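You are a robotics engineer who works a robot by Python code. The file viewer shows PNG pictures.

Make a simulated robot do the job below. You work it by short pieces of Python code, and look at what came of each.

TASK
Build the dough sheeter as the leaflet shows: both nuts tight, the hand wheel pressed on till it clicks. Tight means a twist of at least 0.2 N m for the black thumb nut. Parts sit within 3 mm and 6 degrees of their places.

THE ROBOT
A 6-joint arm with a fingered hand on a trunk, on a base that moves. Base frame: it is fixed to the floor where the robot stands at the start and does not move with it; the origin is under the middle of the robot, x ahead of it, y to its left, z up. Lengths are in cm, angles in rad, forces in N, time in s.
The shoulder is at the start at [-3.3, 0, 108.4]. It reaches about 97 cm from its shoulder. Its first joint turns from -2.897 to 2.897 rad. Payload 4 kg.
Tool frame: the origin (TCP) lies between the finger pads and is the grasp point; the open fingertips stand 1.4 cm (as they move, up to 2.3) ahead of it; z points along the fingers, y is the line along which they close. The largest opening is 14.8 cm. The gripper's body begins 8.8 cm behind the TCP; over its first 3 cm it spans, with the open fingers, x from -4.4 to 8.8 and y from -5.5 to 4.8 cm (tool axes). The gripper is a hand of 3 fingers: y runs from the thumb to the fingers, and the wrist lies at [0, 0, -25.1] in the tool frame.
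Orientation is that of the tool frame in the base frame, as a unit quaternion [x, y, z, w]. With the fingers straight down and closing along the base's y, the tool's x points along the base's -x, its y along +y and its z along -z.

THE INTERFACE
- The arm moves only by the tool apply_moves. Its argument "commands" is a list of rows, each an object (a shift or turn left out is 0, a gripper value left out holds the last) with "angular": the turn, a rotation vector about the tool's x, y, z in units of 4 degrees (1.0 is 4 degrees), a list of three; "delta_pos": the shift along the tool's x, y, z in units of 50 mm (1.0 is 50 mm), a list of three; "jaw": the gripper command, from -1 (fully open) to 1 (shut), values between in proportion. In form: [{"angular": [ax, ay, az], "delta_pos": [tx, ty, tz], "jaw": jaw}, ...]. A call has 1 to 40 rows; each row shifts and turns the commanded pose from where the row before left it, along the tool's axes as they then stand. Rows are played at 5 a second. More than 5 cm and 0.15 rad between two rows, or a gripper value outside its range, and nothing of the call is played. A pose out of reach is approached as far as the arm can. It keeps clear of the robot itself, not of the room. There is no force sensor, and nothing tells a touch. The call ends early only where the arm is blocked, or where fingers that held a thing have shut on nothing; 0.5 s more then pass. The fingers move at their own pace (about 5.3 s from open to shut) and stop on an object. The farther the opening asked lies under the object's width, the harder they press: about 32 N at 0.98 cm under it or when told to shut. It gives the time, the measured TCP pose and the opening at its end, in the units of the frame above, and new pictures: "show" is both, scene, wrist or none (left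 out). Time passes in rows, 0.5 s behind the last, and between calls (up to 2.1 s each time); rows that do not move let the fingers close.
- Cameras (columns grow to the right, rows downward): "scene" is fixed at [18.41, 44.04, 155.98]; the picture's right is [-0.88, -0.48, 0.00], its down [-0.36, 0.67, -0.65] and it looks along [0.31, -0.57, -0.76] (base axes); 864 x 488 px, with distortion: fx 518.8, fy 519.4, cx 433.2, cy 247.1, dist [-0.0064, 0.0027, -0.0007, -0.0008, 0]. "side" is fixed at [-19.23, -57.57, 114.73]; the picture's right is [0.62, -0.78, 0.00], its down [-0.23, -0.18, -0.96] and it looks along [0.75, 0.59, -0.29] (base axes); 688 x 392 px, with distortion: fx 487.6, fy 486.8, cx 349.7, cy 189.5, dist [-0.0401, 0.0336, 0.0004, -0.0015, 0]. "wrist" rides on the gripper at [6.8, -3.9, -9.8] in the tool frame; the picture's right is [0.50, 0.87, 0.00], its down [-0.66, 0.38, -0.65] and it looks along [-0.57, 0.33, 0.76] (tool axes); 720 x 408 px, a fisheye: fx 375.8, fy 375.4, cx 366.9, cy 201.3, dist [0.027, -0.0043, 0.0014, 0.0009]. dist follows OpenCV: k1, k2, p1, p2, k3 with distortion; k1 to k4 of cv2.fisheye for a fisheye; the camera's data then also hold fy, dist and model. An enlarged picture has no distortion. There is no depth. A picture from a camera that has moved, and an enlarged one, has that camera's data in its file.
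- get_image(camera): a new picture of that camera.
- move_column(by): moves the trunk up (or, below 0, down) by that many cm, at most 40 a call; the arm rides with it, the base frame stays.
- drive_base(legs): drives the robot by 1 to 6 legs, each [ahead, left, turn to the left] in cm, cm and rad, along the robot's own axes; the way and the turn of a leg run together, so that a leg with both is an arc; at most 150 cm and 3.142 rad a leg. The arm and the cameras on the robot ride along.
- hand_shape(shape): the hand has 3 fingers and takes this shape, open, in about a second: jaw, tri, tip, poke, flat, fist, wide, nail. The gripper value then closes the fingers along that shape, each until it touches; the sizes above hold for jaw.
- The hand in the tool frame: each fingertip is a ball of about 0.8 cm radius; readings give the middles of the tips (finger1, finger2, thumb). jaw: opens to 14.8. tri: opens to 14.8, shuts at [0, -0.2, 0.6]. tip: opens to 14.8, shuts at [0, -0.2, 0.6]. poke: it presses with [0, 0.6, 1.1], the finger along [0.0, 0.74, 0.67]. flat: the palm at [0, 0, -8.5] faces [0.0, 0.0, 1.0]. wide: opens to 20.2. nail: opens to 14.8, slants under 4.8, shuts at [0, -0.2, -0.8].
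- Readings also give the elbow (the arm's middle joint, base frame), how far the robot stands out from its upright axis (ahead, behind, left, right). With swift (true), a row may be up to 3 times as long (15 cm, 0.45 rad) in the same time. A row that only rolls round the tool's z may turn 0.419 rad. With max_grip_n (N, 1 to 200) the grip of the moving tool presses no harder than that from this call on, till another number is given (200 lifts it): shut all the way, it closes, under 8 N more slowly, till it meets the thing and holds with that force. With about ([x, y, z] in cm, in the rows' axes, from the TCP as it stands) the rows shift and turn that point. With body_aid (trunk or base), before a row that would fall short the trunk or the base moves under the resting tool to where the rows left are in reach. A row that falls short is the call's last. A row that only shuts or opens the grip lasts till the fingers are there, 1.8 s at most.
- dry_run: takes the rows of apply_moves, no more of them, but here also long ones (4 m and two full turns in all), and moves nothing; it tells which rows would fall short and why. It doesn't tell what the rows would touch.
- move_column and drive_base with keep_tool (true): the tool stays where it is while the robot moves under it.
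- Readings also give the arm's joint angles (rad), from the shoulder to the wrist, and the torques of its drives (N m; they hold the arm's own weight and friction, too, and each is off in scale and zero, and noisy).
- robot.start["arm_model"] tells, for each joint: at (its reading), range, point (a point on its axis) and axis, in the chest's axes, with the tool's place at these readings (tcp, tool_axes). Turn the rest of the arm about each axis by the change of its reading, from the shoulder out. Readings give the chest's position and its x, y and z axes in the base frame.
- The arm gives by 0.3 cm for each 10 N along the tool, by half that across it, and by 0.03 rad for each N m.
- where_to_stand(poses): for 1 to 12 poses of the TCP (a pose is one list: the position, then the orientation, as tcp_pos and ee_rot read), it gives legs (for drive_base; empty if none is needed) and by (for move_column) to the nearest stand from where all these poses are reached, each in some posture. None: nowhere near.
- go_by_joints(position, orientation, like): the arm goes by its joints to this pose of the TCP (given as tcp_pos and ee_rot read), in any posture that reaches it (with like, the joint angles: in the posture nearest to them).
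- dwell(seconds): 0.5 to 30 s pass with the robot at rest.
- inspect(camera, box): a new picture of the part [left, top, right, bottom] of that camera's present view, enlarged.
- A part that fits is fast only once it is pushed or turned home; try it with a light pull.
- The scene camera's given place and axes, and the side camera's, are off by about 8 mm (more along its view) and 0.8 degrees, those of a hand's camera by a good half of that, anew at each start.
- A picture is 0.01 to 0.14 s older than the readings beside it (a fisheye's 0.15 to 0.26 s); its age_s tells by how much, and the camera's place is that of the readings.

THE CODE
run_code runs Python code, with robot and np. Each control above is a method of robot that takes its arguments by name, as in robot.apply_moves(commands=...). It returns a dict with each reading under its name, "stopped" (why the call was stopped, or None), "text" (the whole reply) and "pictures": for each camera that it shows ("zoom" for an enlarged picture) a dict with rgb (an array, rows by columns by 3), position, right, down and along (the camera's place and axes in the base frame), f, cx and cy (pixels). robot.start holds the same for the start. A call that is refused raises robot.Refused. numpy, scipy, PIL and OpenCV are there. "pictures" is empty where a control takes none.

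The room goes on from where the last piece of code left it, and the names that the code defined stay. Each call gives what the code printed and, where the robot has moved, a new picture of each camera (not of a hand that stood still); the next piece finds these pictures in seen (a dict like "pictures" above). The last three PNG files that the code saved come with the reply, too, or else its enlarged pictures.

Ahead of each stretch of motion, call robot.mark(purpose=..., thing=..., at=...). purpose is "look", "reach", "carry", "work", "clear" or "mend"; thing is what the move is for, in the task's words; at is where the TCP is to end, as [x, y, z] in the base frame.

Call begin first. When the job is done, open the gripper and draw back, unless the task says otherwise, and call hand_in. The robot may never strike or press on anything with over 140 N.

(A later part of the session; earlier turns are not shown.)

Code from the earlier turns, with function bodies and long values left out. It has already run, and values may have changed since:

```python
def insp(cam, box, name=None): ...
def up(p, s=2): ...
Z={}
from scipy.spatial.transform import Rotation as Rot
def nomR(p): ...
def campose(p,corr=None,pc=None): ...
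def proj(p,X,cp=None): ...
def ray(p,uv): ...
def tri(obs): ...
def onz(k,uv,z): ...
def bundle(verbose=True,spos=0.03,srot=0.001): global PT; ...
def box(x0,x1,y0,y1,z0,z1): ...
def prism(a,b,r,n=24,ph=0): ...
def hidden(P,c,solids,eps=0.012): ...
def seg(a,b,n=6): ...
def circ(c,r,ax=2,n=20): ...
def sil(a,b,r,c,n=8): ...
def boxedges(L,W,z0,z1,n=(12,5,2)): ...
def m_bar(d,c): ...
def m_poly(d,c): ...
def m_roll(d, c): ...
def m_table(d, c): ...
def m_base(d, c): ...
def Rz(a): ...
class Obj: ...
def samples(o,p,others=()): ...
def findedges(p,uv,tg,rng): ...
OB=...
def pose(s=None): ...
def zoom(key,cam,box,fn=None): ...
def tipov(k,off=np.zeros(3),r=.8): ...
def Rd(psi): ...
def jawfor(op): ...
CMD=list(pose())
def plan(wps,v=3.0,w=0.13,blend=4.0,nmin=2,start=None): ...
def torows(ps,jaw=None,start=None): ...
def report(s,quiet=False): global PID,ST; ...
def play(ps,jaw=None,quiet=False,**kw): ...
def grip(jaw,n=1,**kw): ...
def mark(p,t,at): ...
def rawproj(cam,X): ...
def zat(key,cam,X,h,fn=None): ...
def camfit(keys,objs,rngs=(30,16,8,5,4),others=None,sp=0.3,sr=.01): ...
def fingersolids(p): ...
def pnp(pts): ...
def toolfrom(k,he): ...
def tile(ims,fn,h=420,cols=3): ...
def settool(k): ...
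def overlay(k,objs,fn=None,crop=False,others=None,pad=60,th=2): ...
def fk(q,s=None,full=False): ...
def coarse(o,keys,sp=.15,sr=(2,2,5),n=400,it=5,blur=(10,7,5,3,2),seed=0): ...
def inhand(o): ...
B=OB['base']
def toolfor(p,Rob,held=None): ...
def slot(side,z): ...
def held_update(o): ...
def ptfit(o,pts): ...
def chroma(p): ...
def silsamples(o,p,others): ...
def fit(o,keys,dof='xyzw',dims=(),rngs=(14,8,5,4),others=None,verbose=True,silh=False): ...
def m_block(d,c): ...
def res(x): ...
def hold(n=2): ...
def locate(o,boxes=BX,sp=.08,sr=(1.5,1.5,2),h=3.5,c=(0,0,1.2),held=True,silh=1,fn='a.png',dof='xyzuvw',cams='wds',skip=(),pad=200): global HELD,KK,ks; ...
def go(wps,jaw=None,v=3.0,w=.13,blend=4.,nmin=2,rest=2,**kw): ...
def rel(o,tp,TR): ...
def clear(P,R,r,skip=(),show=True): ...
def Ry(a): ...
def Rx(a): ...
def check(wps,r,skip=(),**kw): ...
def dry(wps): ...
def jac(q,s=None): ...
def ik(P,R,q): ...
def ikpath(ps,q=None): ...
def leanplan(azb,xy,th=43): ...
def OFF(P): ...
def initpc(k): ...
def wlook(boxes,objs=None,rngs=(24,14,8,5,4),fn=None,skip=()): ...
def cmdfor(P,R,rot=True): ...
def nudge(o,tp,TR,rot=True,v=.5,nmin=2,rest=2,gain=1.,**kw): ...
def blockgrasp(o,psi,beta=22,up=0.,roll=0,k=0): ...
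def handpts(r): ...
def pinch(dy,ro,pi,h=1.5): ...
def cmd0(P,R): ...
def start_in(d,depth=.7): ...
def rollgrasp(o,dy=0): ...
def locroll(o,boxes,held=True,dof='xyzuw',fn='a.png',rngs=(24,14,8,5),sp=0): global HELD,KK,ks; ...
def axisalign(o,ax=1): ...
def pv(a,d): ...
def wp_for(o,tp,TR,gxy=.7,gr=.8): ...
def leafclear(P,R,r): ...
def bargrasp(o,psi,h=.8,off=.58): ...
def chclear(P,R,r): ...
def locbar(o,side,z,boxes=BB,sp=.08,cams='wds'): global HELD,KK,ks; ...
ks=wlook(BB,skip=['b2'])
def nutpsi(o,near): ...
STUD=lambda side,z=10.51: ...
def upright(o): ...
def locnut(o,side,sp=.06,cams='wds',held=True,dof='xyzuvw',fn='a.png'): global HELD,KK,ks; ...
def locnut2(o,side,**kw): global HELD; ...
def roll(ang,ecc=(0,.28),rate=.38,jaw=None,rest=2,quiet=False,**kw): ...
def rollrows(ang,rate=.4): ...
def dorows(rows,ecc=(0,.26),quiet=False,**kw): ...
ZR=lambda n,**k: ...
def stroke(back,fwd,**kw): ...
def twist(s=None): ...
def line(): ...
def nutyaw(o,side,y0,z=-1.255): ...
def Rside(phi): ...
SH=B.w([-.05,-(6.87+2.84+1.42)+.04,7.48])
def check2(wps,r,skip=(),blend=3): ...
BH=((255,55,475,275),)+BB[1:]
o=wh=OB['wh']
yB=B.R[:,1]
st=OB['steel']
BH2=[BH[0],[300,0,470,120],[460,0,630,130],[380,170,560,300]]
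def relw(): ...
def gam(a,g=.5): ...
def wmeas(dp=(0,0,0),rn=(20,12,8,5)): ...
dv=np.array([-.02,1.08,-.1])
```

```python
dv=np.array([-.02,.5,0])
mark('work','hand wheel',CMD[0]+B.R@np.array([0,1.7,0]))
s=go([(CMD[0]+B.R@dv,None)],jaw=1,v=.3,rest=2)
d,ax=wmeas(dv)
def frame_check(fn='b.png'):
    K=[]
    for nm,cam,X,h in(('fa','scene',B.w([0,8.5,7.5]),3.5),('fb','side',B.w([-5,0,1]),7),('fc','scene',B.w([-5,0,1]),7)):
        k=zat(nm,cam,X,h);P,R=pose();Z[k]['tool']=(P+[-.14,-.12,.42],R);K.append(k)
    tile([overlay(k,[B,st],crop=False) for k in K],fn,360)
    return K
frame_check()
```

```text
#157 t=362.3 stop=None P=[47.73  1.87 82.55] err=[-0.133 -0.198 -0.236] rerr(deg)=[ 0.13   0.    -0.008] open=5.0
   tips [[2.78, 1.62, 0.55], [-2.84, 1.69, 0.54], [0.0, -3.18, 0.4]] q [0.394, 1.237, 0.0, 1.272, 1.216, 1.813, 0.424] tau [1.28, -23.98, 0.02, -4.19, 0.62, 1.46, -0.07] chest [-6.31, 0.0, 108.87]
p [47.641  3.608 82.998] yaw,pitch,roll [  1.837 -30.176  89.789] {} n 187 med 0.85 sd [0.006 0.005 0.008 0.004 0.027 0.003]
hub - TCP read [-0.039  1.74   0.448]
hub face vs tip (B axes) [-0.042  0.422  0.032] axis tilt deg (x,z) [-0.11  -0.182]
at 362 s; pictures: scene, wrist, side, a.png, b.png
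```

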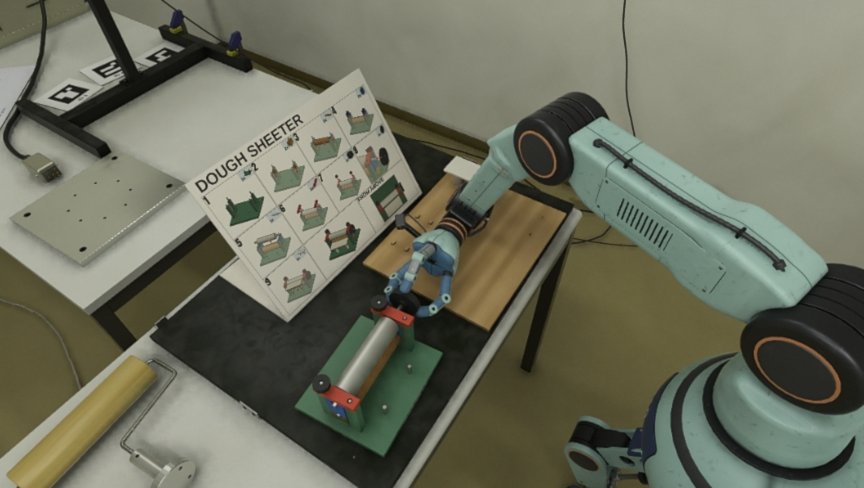

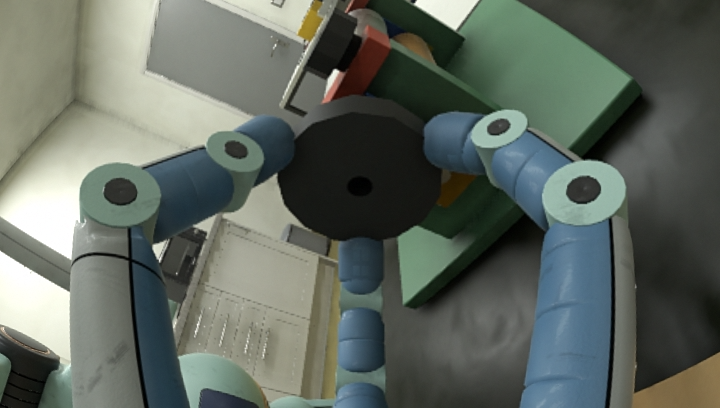

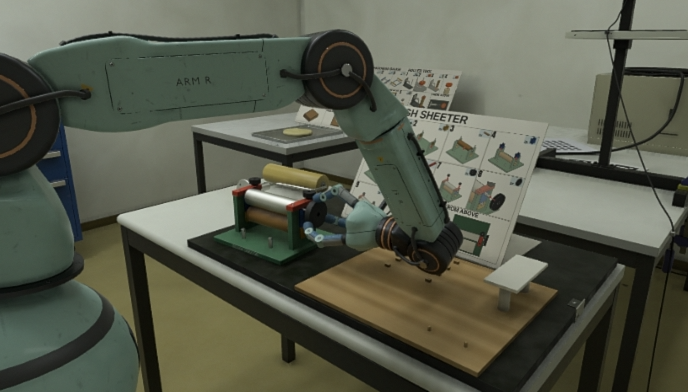

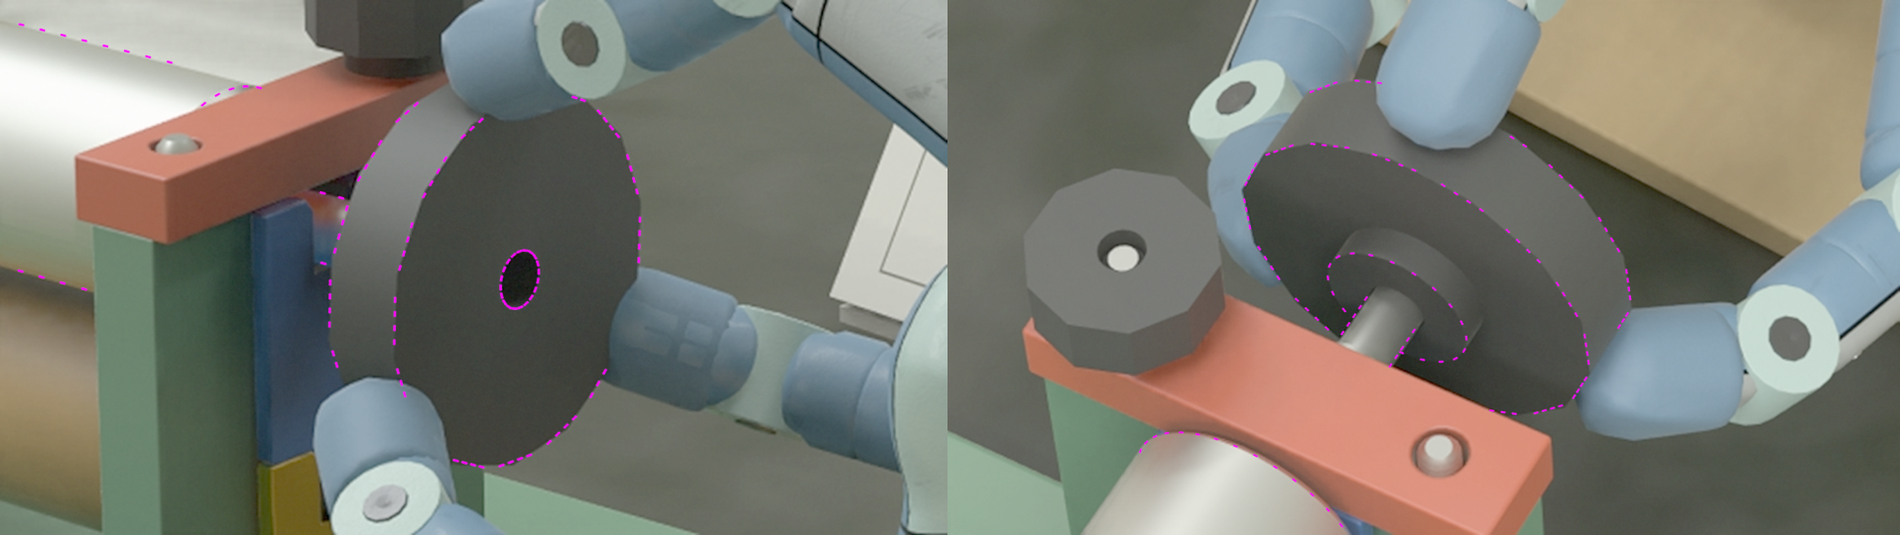

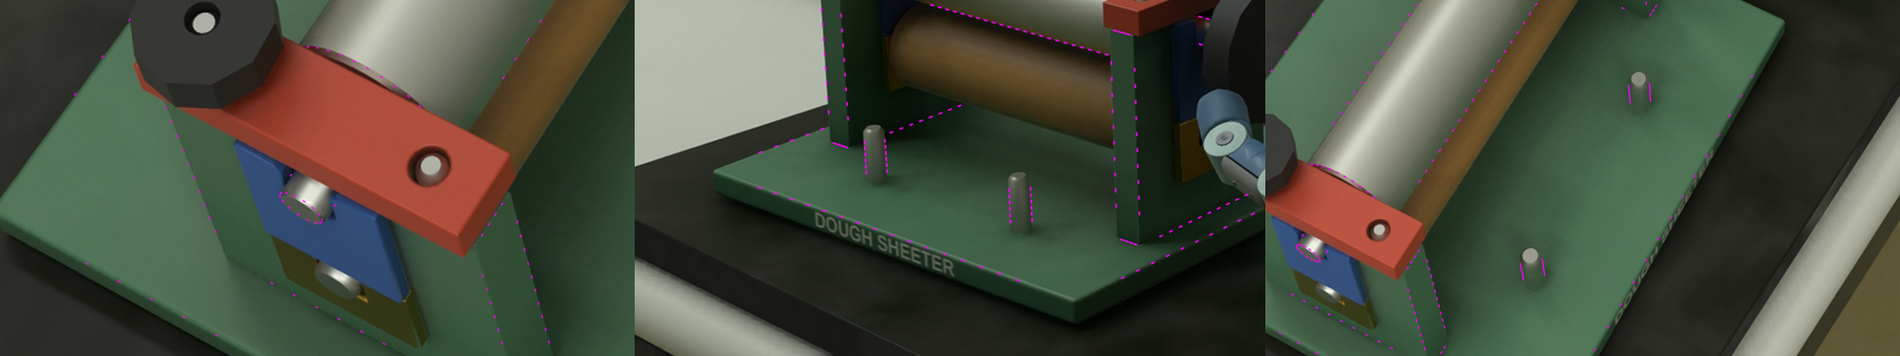

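```python
dv=np.array([.03,1.1,-.02])
s=go([(CMD[0]+B.R@dv,None)],jaw=1,v=.3,rest=2,max_grip_n=28)
d,ax=wmeas(dv*[1,.8,1],rn=(30,20,12,8,5))
frame_check()
```

```text
#158 t=364.0 stop=None P=[47.93  2.81 82.36] err=[ 0.069 -0.358 -0.406] rerr(deg)=[0.291 0.084 0.072] open=5.0
   tips [[2.71, 1.68, 0.47], [-2.8, 1.59, 0.51], [-0.03, -3.08, 0.56]] q [0.379, 1.234, 0.0, 1.286, 1.227, 1.803, 0.417] tau [0.35, -22.73, 0.05, -3.63, 0.48, 0.8, -0.08] chest [-6.33, -0.01, 108.87]
p [47.685  4.579 82.906] yaw,pitch,roll [  1.684 -31.554  89.904] {} n 150 med 0.97 sd [0.007 0.009 0.009 0.005 0.027 0.004]
hub - TCP read [-0.195  1.775  0.546]
hub face vs tip (B axes) [ 0.029  1.391 -0.06 ] axis tilt deg (x,z) [-0.013 -0.082]
at 364 s; pictures: scene, wrist, side, a.png, b.png
```

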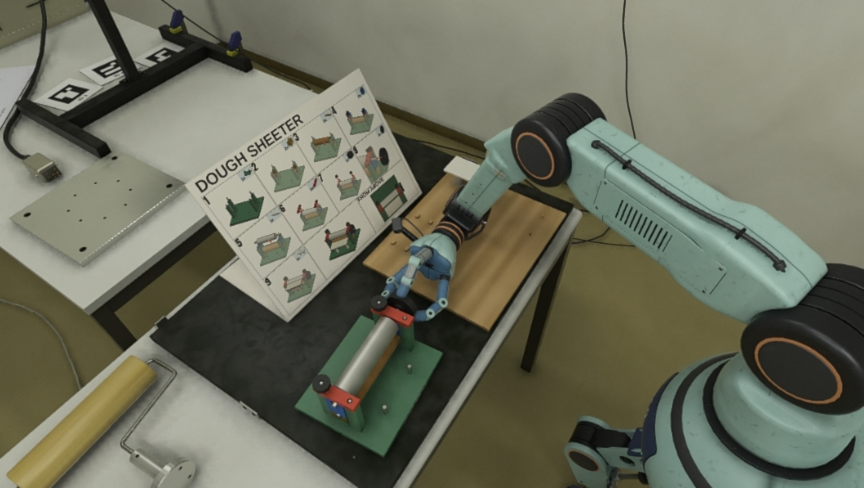

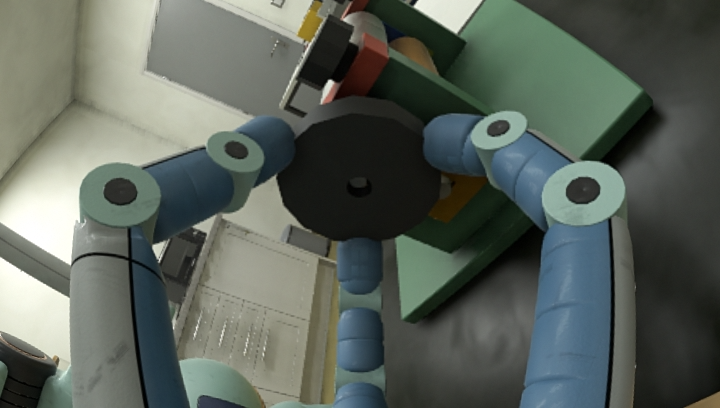

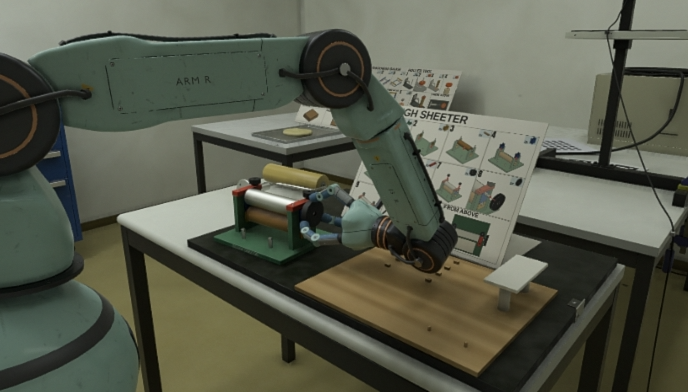

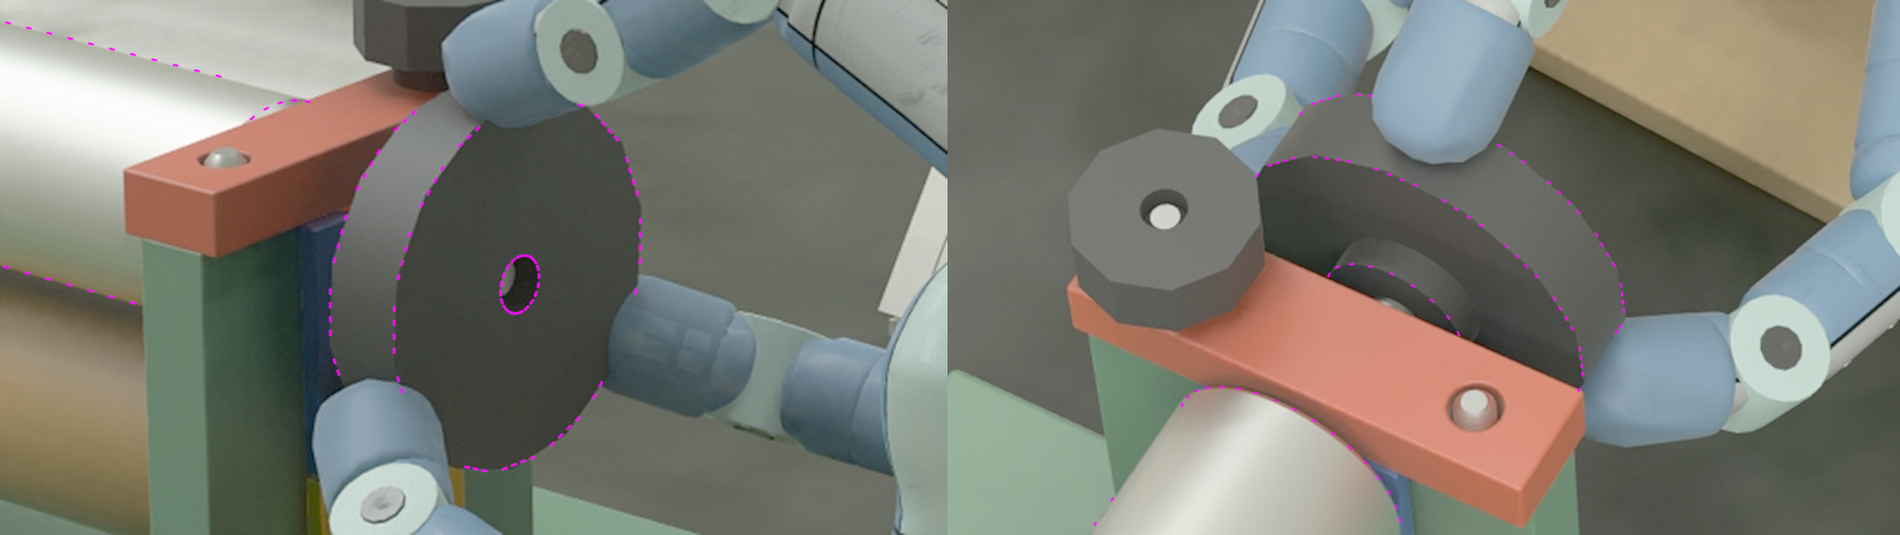

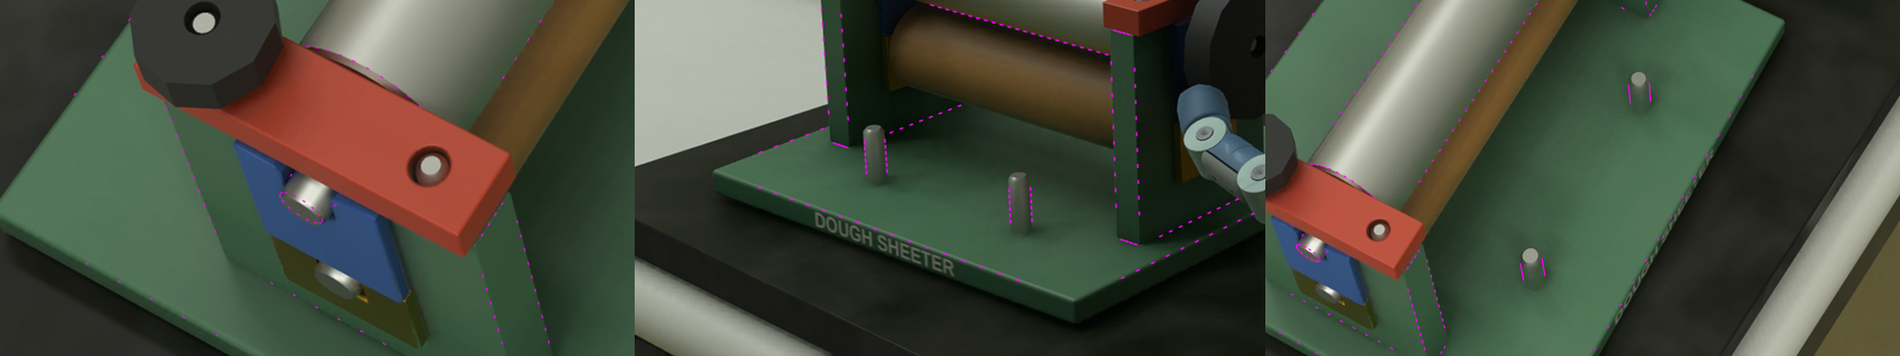

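```python
import copy
Bp0,BR0=B.p.copy(),B.R.copy()
def rmeas():
    P,R=pose();K=[]
    for i,y in enumerate((-7,8)):
        for cam in('side','scene'): k=zat(f'r{cam}{i}',cam,B.w([0,y,7.48]),3.5);Z[k]['tool']=(P+[-.14,-.12,.42],R);K.append(k)
    fit(st,K,'xyz',rngs=(10,6,4),verbose=False)
    print('steel in B',(st.p-Bp0)@BR0)
    K2=[]
    for nm,cam,X,h in(('fb','side',B.w([-5,0,1]),7),('fc','scene',B.w([-5,0,1]),7)):
        k=zat(nm,cam,X,h);Z[k]['tool']=(P+[-.14,-.12,.42],R);K2.append(k)
    fit(B,K+K2,'xyzuw',rngs=(10,6,4),verbose=False);print('base shift',(B.p-Bp0)@BR0,np.degrees(Rot.from_matrix(B.R@BR0.T).as_rotvec()));B.p,B.R=Bp0.copy(),BR0.copy()
    tip=st.w([0,-(st.d['L']/2+st.d['b']+st.d['e']),0]);print('insertion',(o.p-tip)@B.R)
rmeas()
```

```text
steel in B [-0.061  0.079  7.476]
base shift [-0.013  0.012 -0.019] [0.094 0.    0.018]
insertion [ 0.04   1.347 -0.057]
at 364 s; pictures: 1226_zoom.png, 1227_zoom.png, 1228_zoom.png
```

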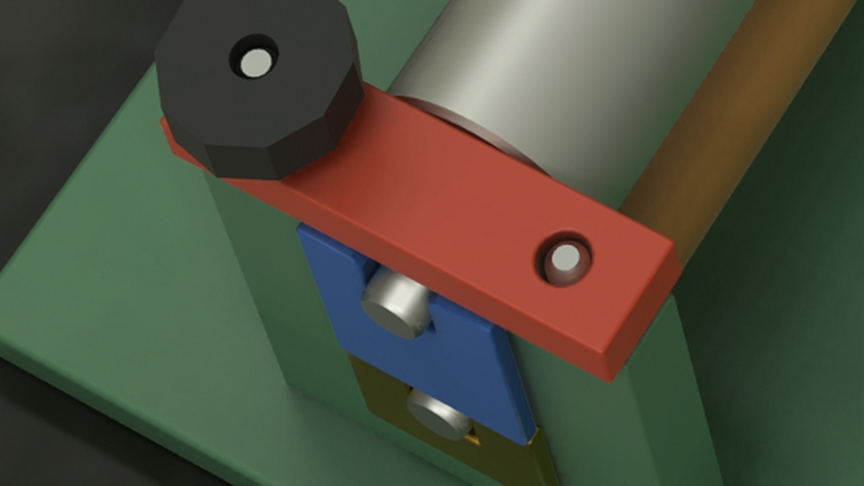

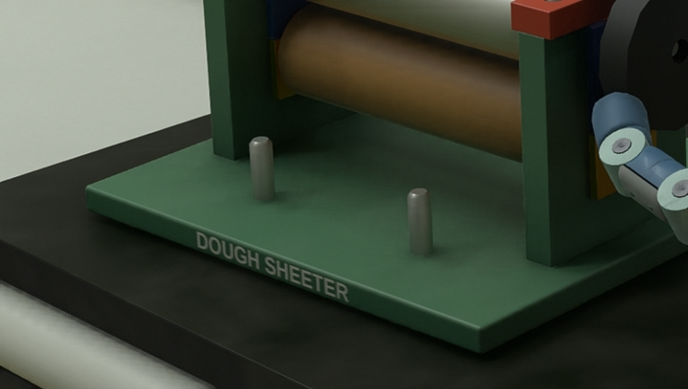

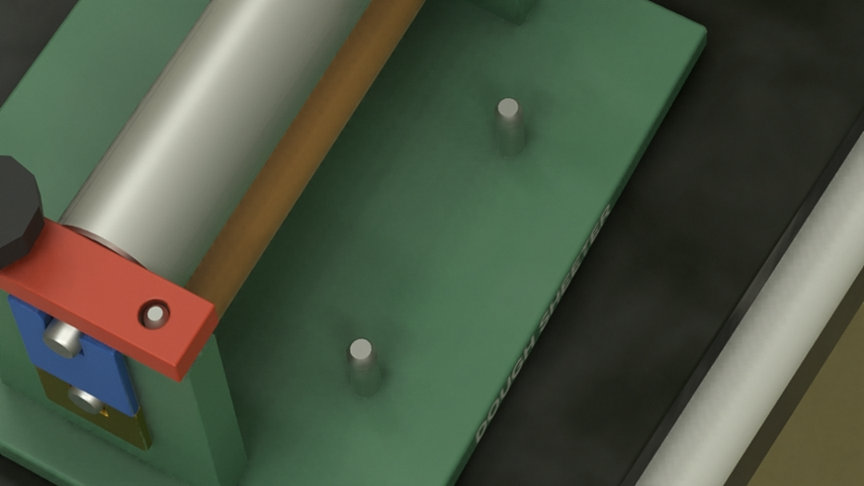

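```python
dv=np.array([0,.4,.04])
s=go([(CMD[0]+B.R@dv,None)],jaw=1,v=.2,rest=2)
d,ax=wmeas([0,.12,0],rn=(30,20,12,8,5))
rmeas()
```

```text
#159 t=365.5 stop=None P=[47.91  3.16 82.54] err=[ 0.06  -0.408 -0.266] rerr(deg)=[0.291 0.084 0.072] open=5.01
   tips [[2.71, 1.68, 0.47], [-2.8, 1.59, 0.51], [-0.03, -3.08, 0.56]] q [0.374, 1.232, 0.0, 1.29, 1.23, 1.798, 0.415] tau [-3.58, -22.45, 0.36, -3.42, 0.82, 0.81, -0.03] chest [-6.34, -0.08, 108.87]
p [47.709  4.776 82.951] yaw,pitch,roll [  2.131 -31.915  89.682] {} n 146 med 1.02 sd [0.008 0.01  0.01  0.006 0.031 0.004]
hub - TCP read [-0.156  1.621  0.411]
hub face vs tip (B axes) [ 0.058  1.588 -0.015] axis tilt deg (x,z) [-0.341 -0.27 ]
steel in B [-0.067  0.139  7.493]
base shift [-0.013  0.011 -0.017] [0.086 0.    0.012]
insertion [ 0.076  1.483 -0.028]
at 366 s; pictures: scene, wrist, side, a.png
```

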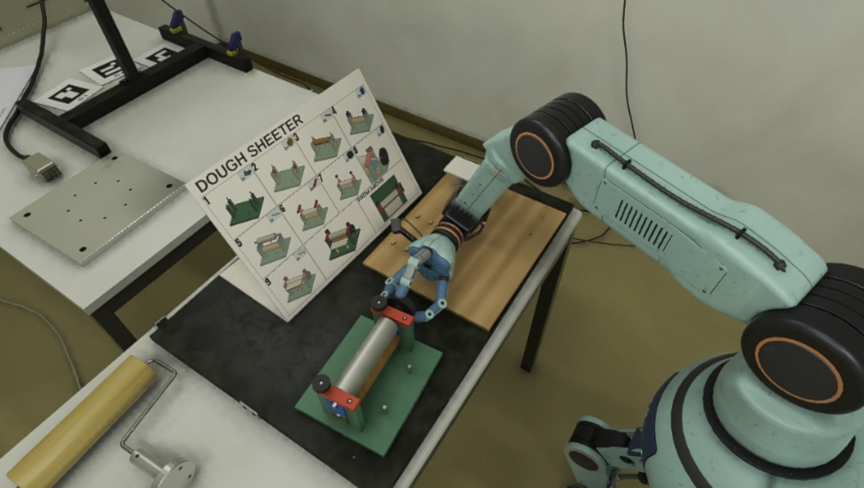

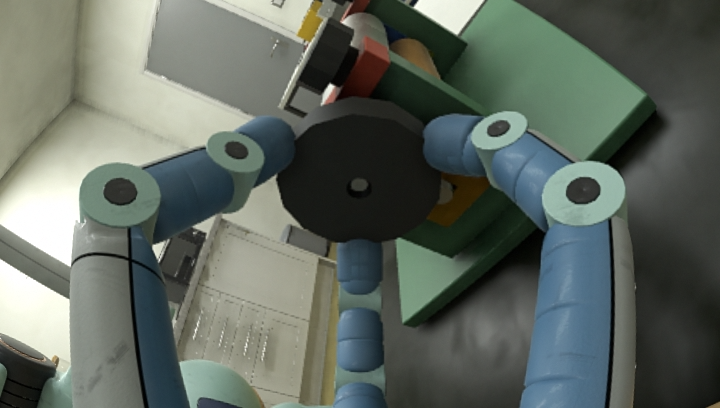

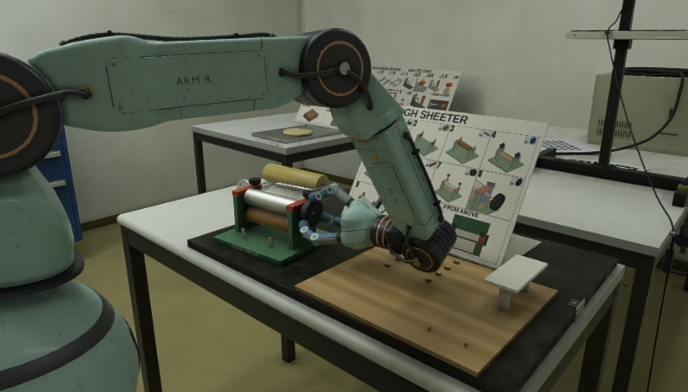

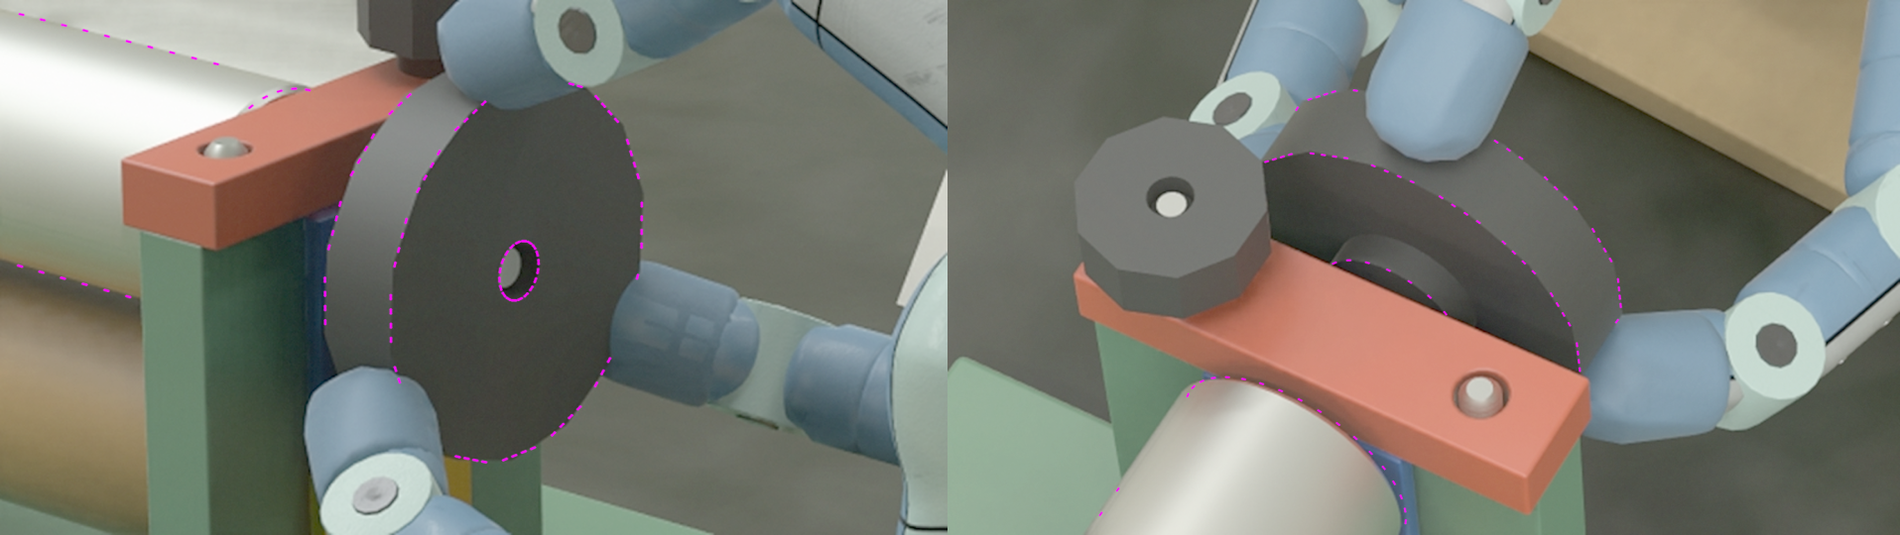

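```python
kA=zoom('wA','wrist',[320,150,400,220])
dv=np.array([0,.33,0])
s=go([(CMD[0]+B.R@dv,None)],jaw=1,v=.2,rest=2)
d,ax=wmeas([0,.03,0],rn=(20,12,8,5))
rmeas()
zoom('wB','wrist',[320,150,400,220])
tile([gam(Z['wA']['rgb']),gam(Z['wB']['rgb'])],'b.png',400)
```

```text
#160 t=366.8 stop=None P=[47.9   3.17 82.66] err=[ 0.059 -0.728 -0.146] rerr(deg)=[ 0.29   0.165 -0.009] open=5.06
   tips [[2.73, 1.6, 0.47], [-2.8, 1.59, 0.51], [-0.03, -3.08, 0.56]] q [0.374, 1.229, 0.0, 1.297, 1.23, 1.796, 0.414] tau [-6.12, -21.99, 0.13, -2.58, 0.43, 1.09, -0.06] chest [-6.3, -0.12, 108.86]
p [47.675  4.784 82.954] yaw,pitch,roll [  1.93  -29.329  89.752] {} n 145 med 0.92 sd [0.007 0.008 0.009 0.005 0.032 0.004]
hub - TCP read [-0.179  1.62   0.294]
hub face vs tip (B axes) [ 0.025  1.597 -0.013] axis tilt deg (x,z) [-0.188 -0.216]
steel in B [-0.054  0.175  7.477]
base shift [-0.013  0.012 -0.017] [0.09  0.    0.012]
insertion [ 0.028  1.456 -0.01 ]
at 367 s; pictures: scene, wrist, side, a.png, b.png
```

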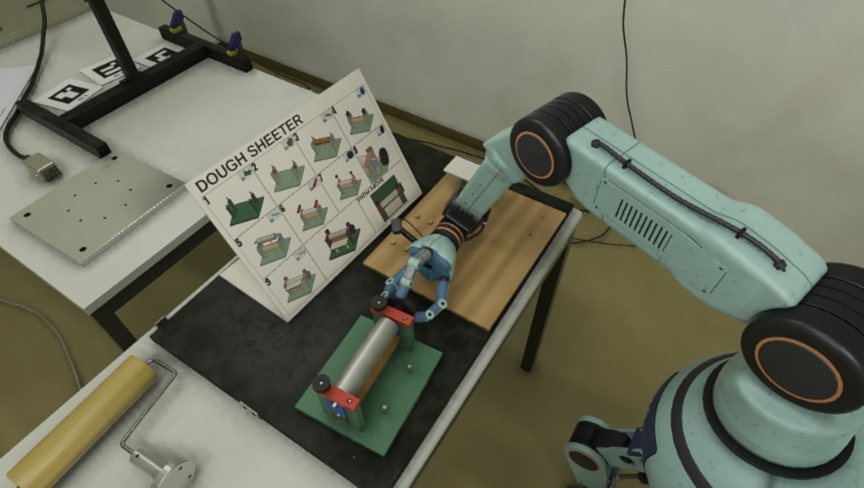

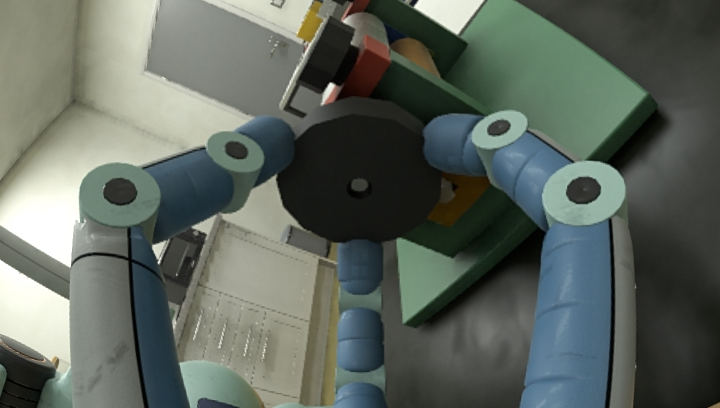

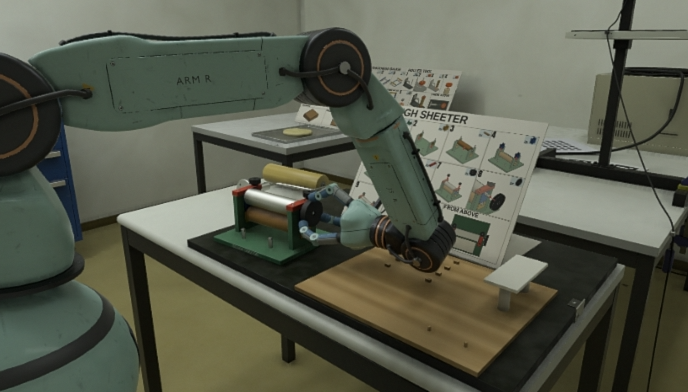

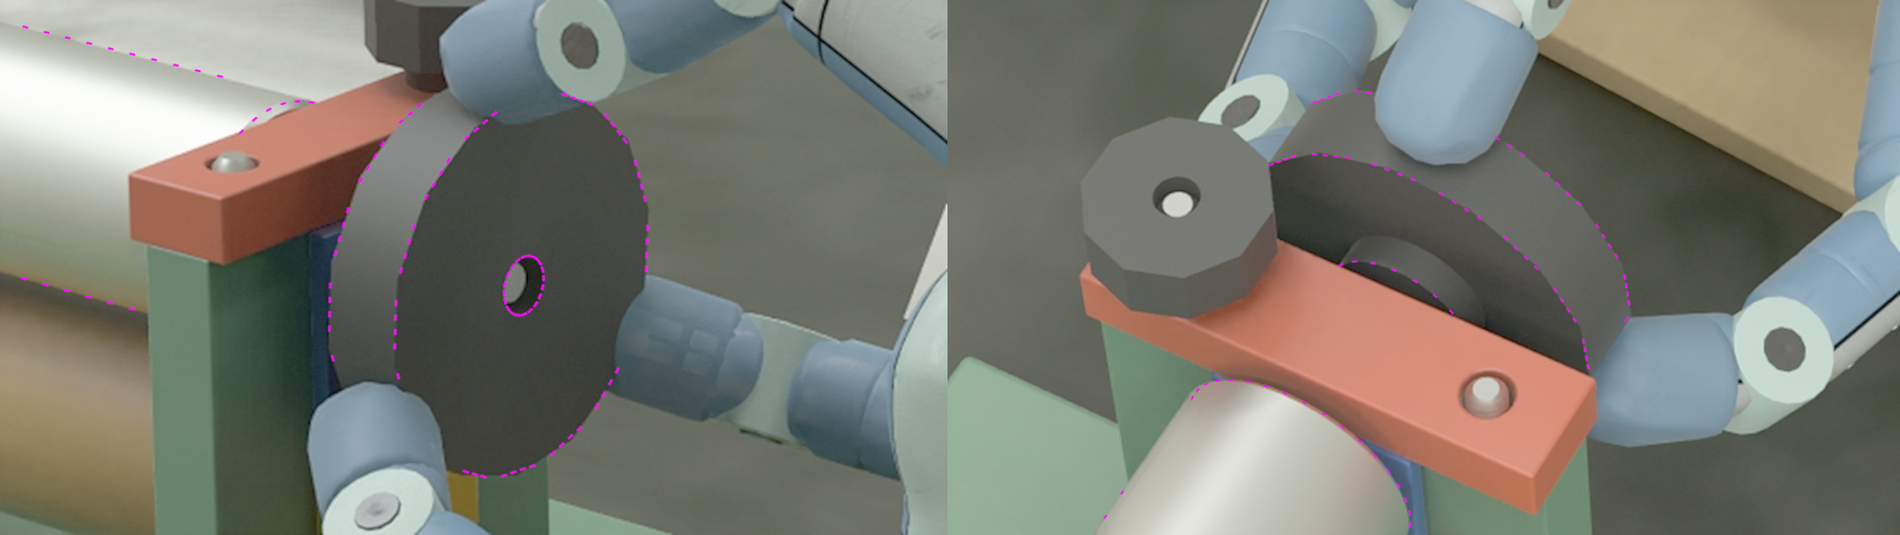

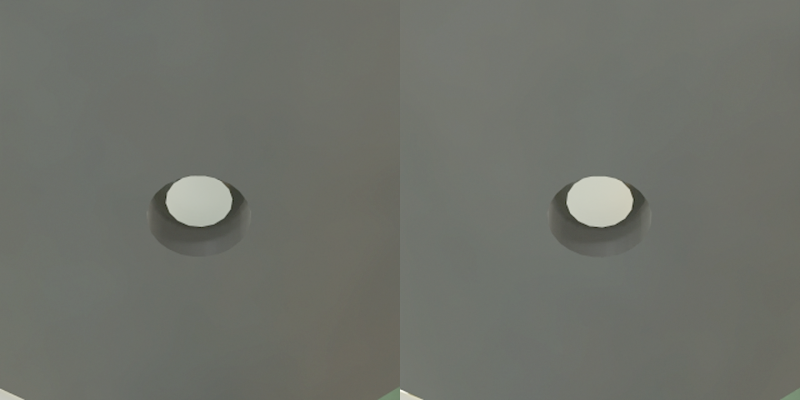

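```python
dv=np.array([0,-1.2,0])
mark('work','hand wheel',CMD[0]+B.R@dv)
s=go([(CMD[0]+B.R@dv,None)],jaw=1,v=.4,rest=2)
st.p=st.p-yB*.3
d,ax=wmeas([0,-.4,0],rn=(30,20,12,8,5))
rmeas()
zoom('wC','wrist',[320,150,400,220])
tile([gam(Z['wB']['rgb']),gam(Z['wC']['rgb']),overlay('rscene1',[st])],'b.png',400)
```

```text
#161 t=368.3 stop=None P=[47.94  2.78 82.58] err=[ 0.065  0.082 -0.226] rerr(deg)=[0.13  0.    0.154] open=5.04
   tips [[2.82, 1.62, 0.51], [-2.71, 1.55, 0.48], [-0.03, -3.08, 0.56]] q [0.382, 1.234, 0.0, 1.285, 1.225, 1.805, 0.417] tau [4.0, -23.63, 0.37, -4.05, 0.53, 1.23, -0.06] chest [-6.23, 0.08, 108.78]
p [47.666  4.486 82.953] yaw,pitch,roll [  1.94  -30.763  89.604] {} n 152 med 0.87 sd [0.007 0.009 0.009 0.005 0.031 0.004]
hub - TCP read [-0.226  1.713  0.373]
hub face vs tip (B axes) [ 0.008  1.3   -0.013] axis tilt deg (x,z) [-0.116 -0.34 ]
steel in B [-0.055 -0.121  7.475]
base shift [-0.012  0.013 -0.019] [0.097 0.    0.017]
insertion [ 0.012  1.455 -0.008]
at 368 s; pictures: scene, wrist, side, a.png, b.png
```

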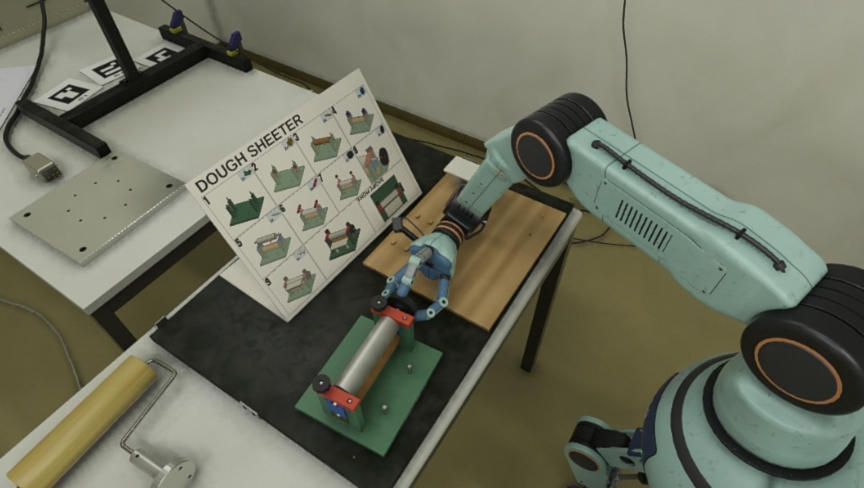

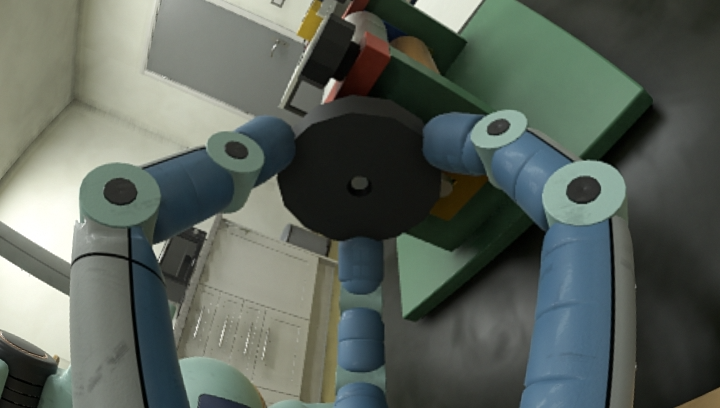

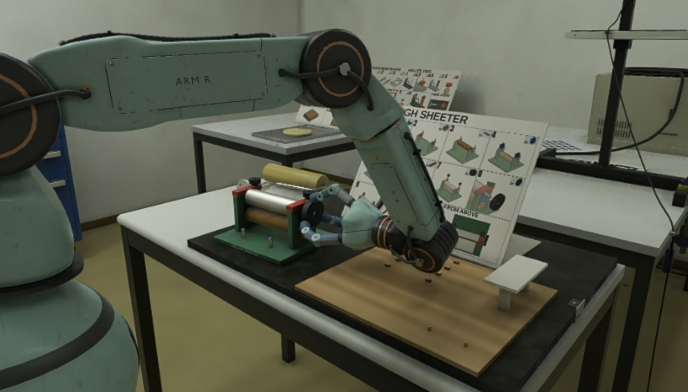

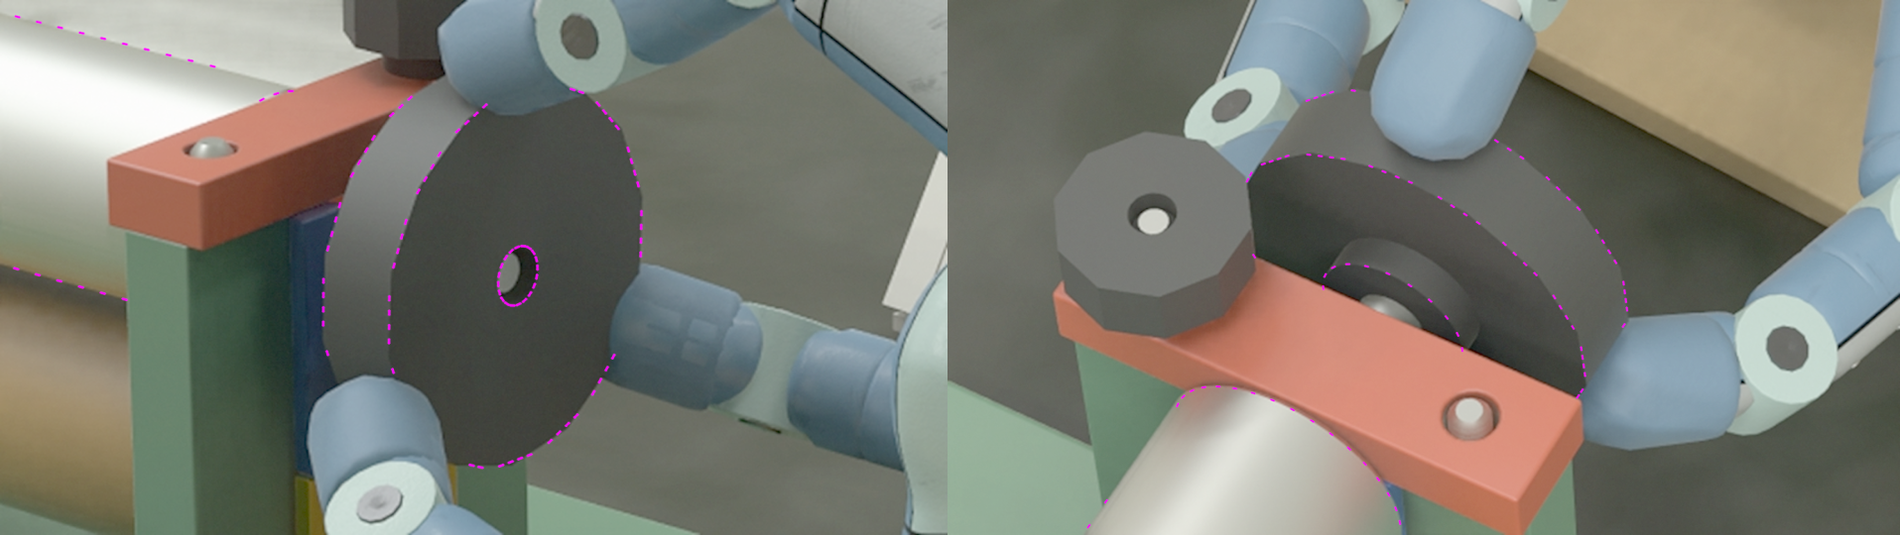

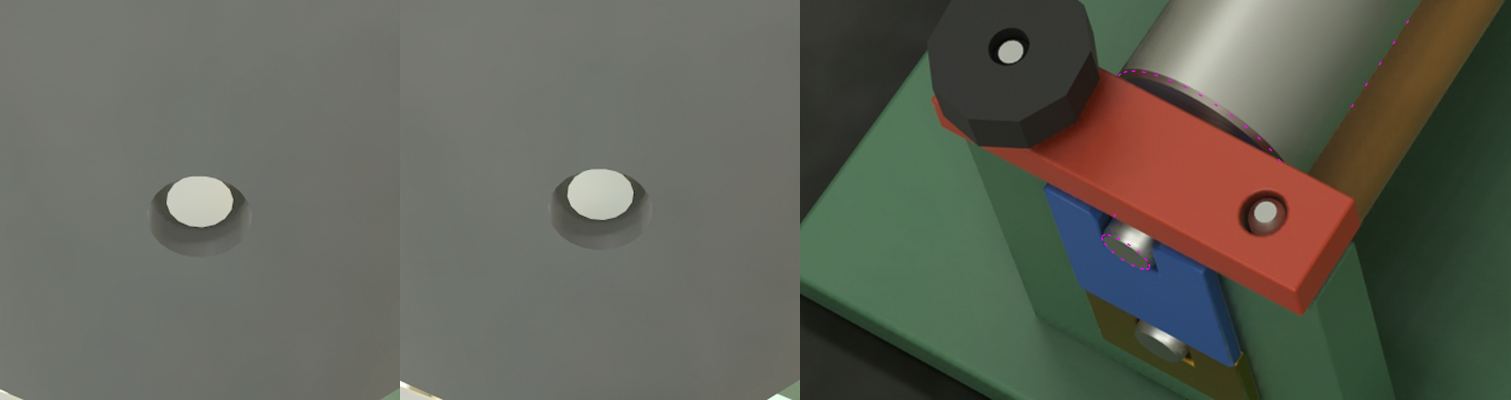

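```python
tb=OB['tab']; print(tb.d); print(B.d)
zat('t1','side',tb.w([0,0,2.5]),5);zat('t2','scene',tb.w([0,0,2.5]),7)
zoom('l1','side',[380,190,500,262]);zoom('l2','scene',[310,170,420,265])
tile([Z[k]['rgb'] for k in('t1','t2','l1','l2')],'a.png',520,2)
```

```text
{'L': np.float64(12.41145776469606), 'W': np.float64(5.5311026159864225), 'H': np.float64(5.081296827164402), 't': np.float64(0.4558329748045452), 's': np.float64(7.940469063309332), 'r': np.float64(0.8974488929331331), 'o': np.float64(-0.00034551705845617755)}
{'D': np.float64(15.904069802233236), 't': np.float64(1.1658399061617726), 'Wo': np.float64(7.13528623097235), 'Ws': np.float64(2.3071125219856965), 'H': np.float64(8.258647328171268), 'h0': np.float64(1.907322569710369), 'hs': np.float64(2.2508451110245518), 'hp': np.float64(1.0483101875313823), 's': np.float64(4.7682113467953275), 'rs': np.float64(0.2985099541452669), 'xt': np.float64(-5.161561286674922), 'st': np.float64(7.955590411556103), 'rt': np.float64(0.39622332929973003), 'x0': np.float64(-8.426208645096509), 'x1': np.float64(8.415483200659171), 'Y': np.float64(19.861940676931578)}
at 368 s; pictures: a.png
```

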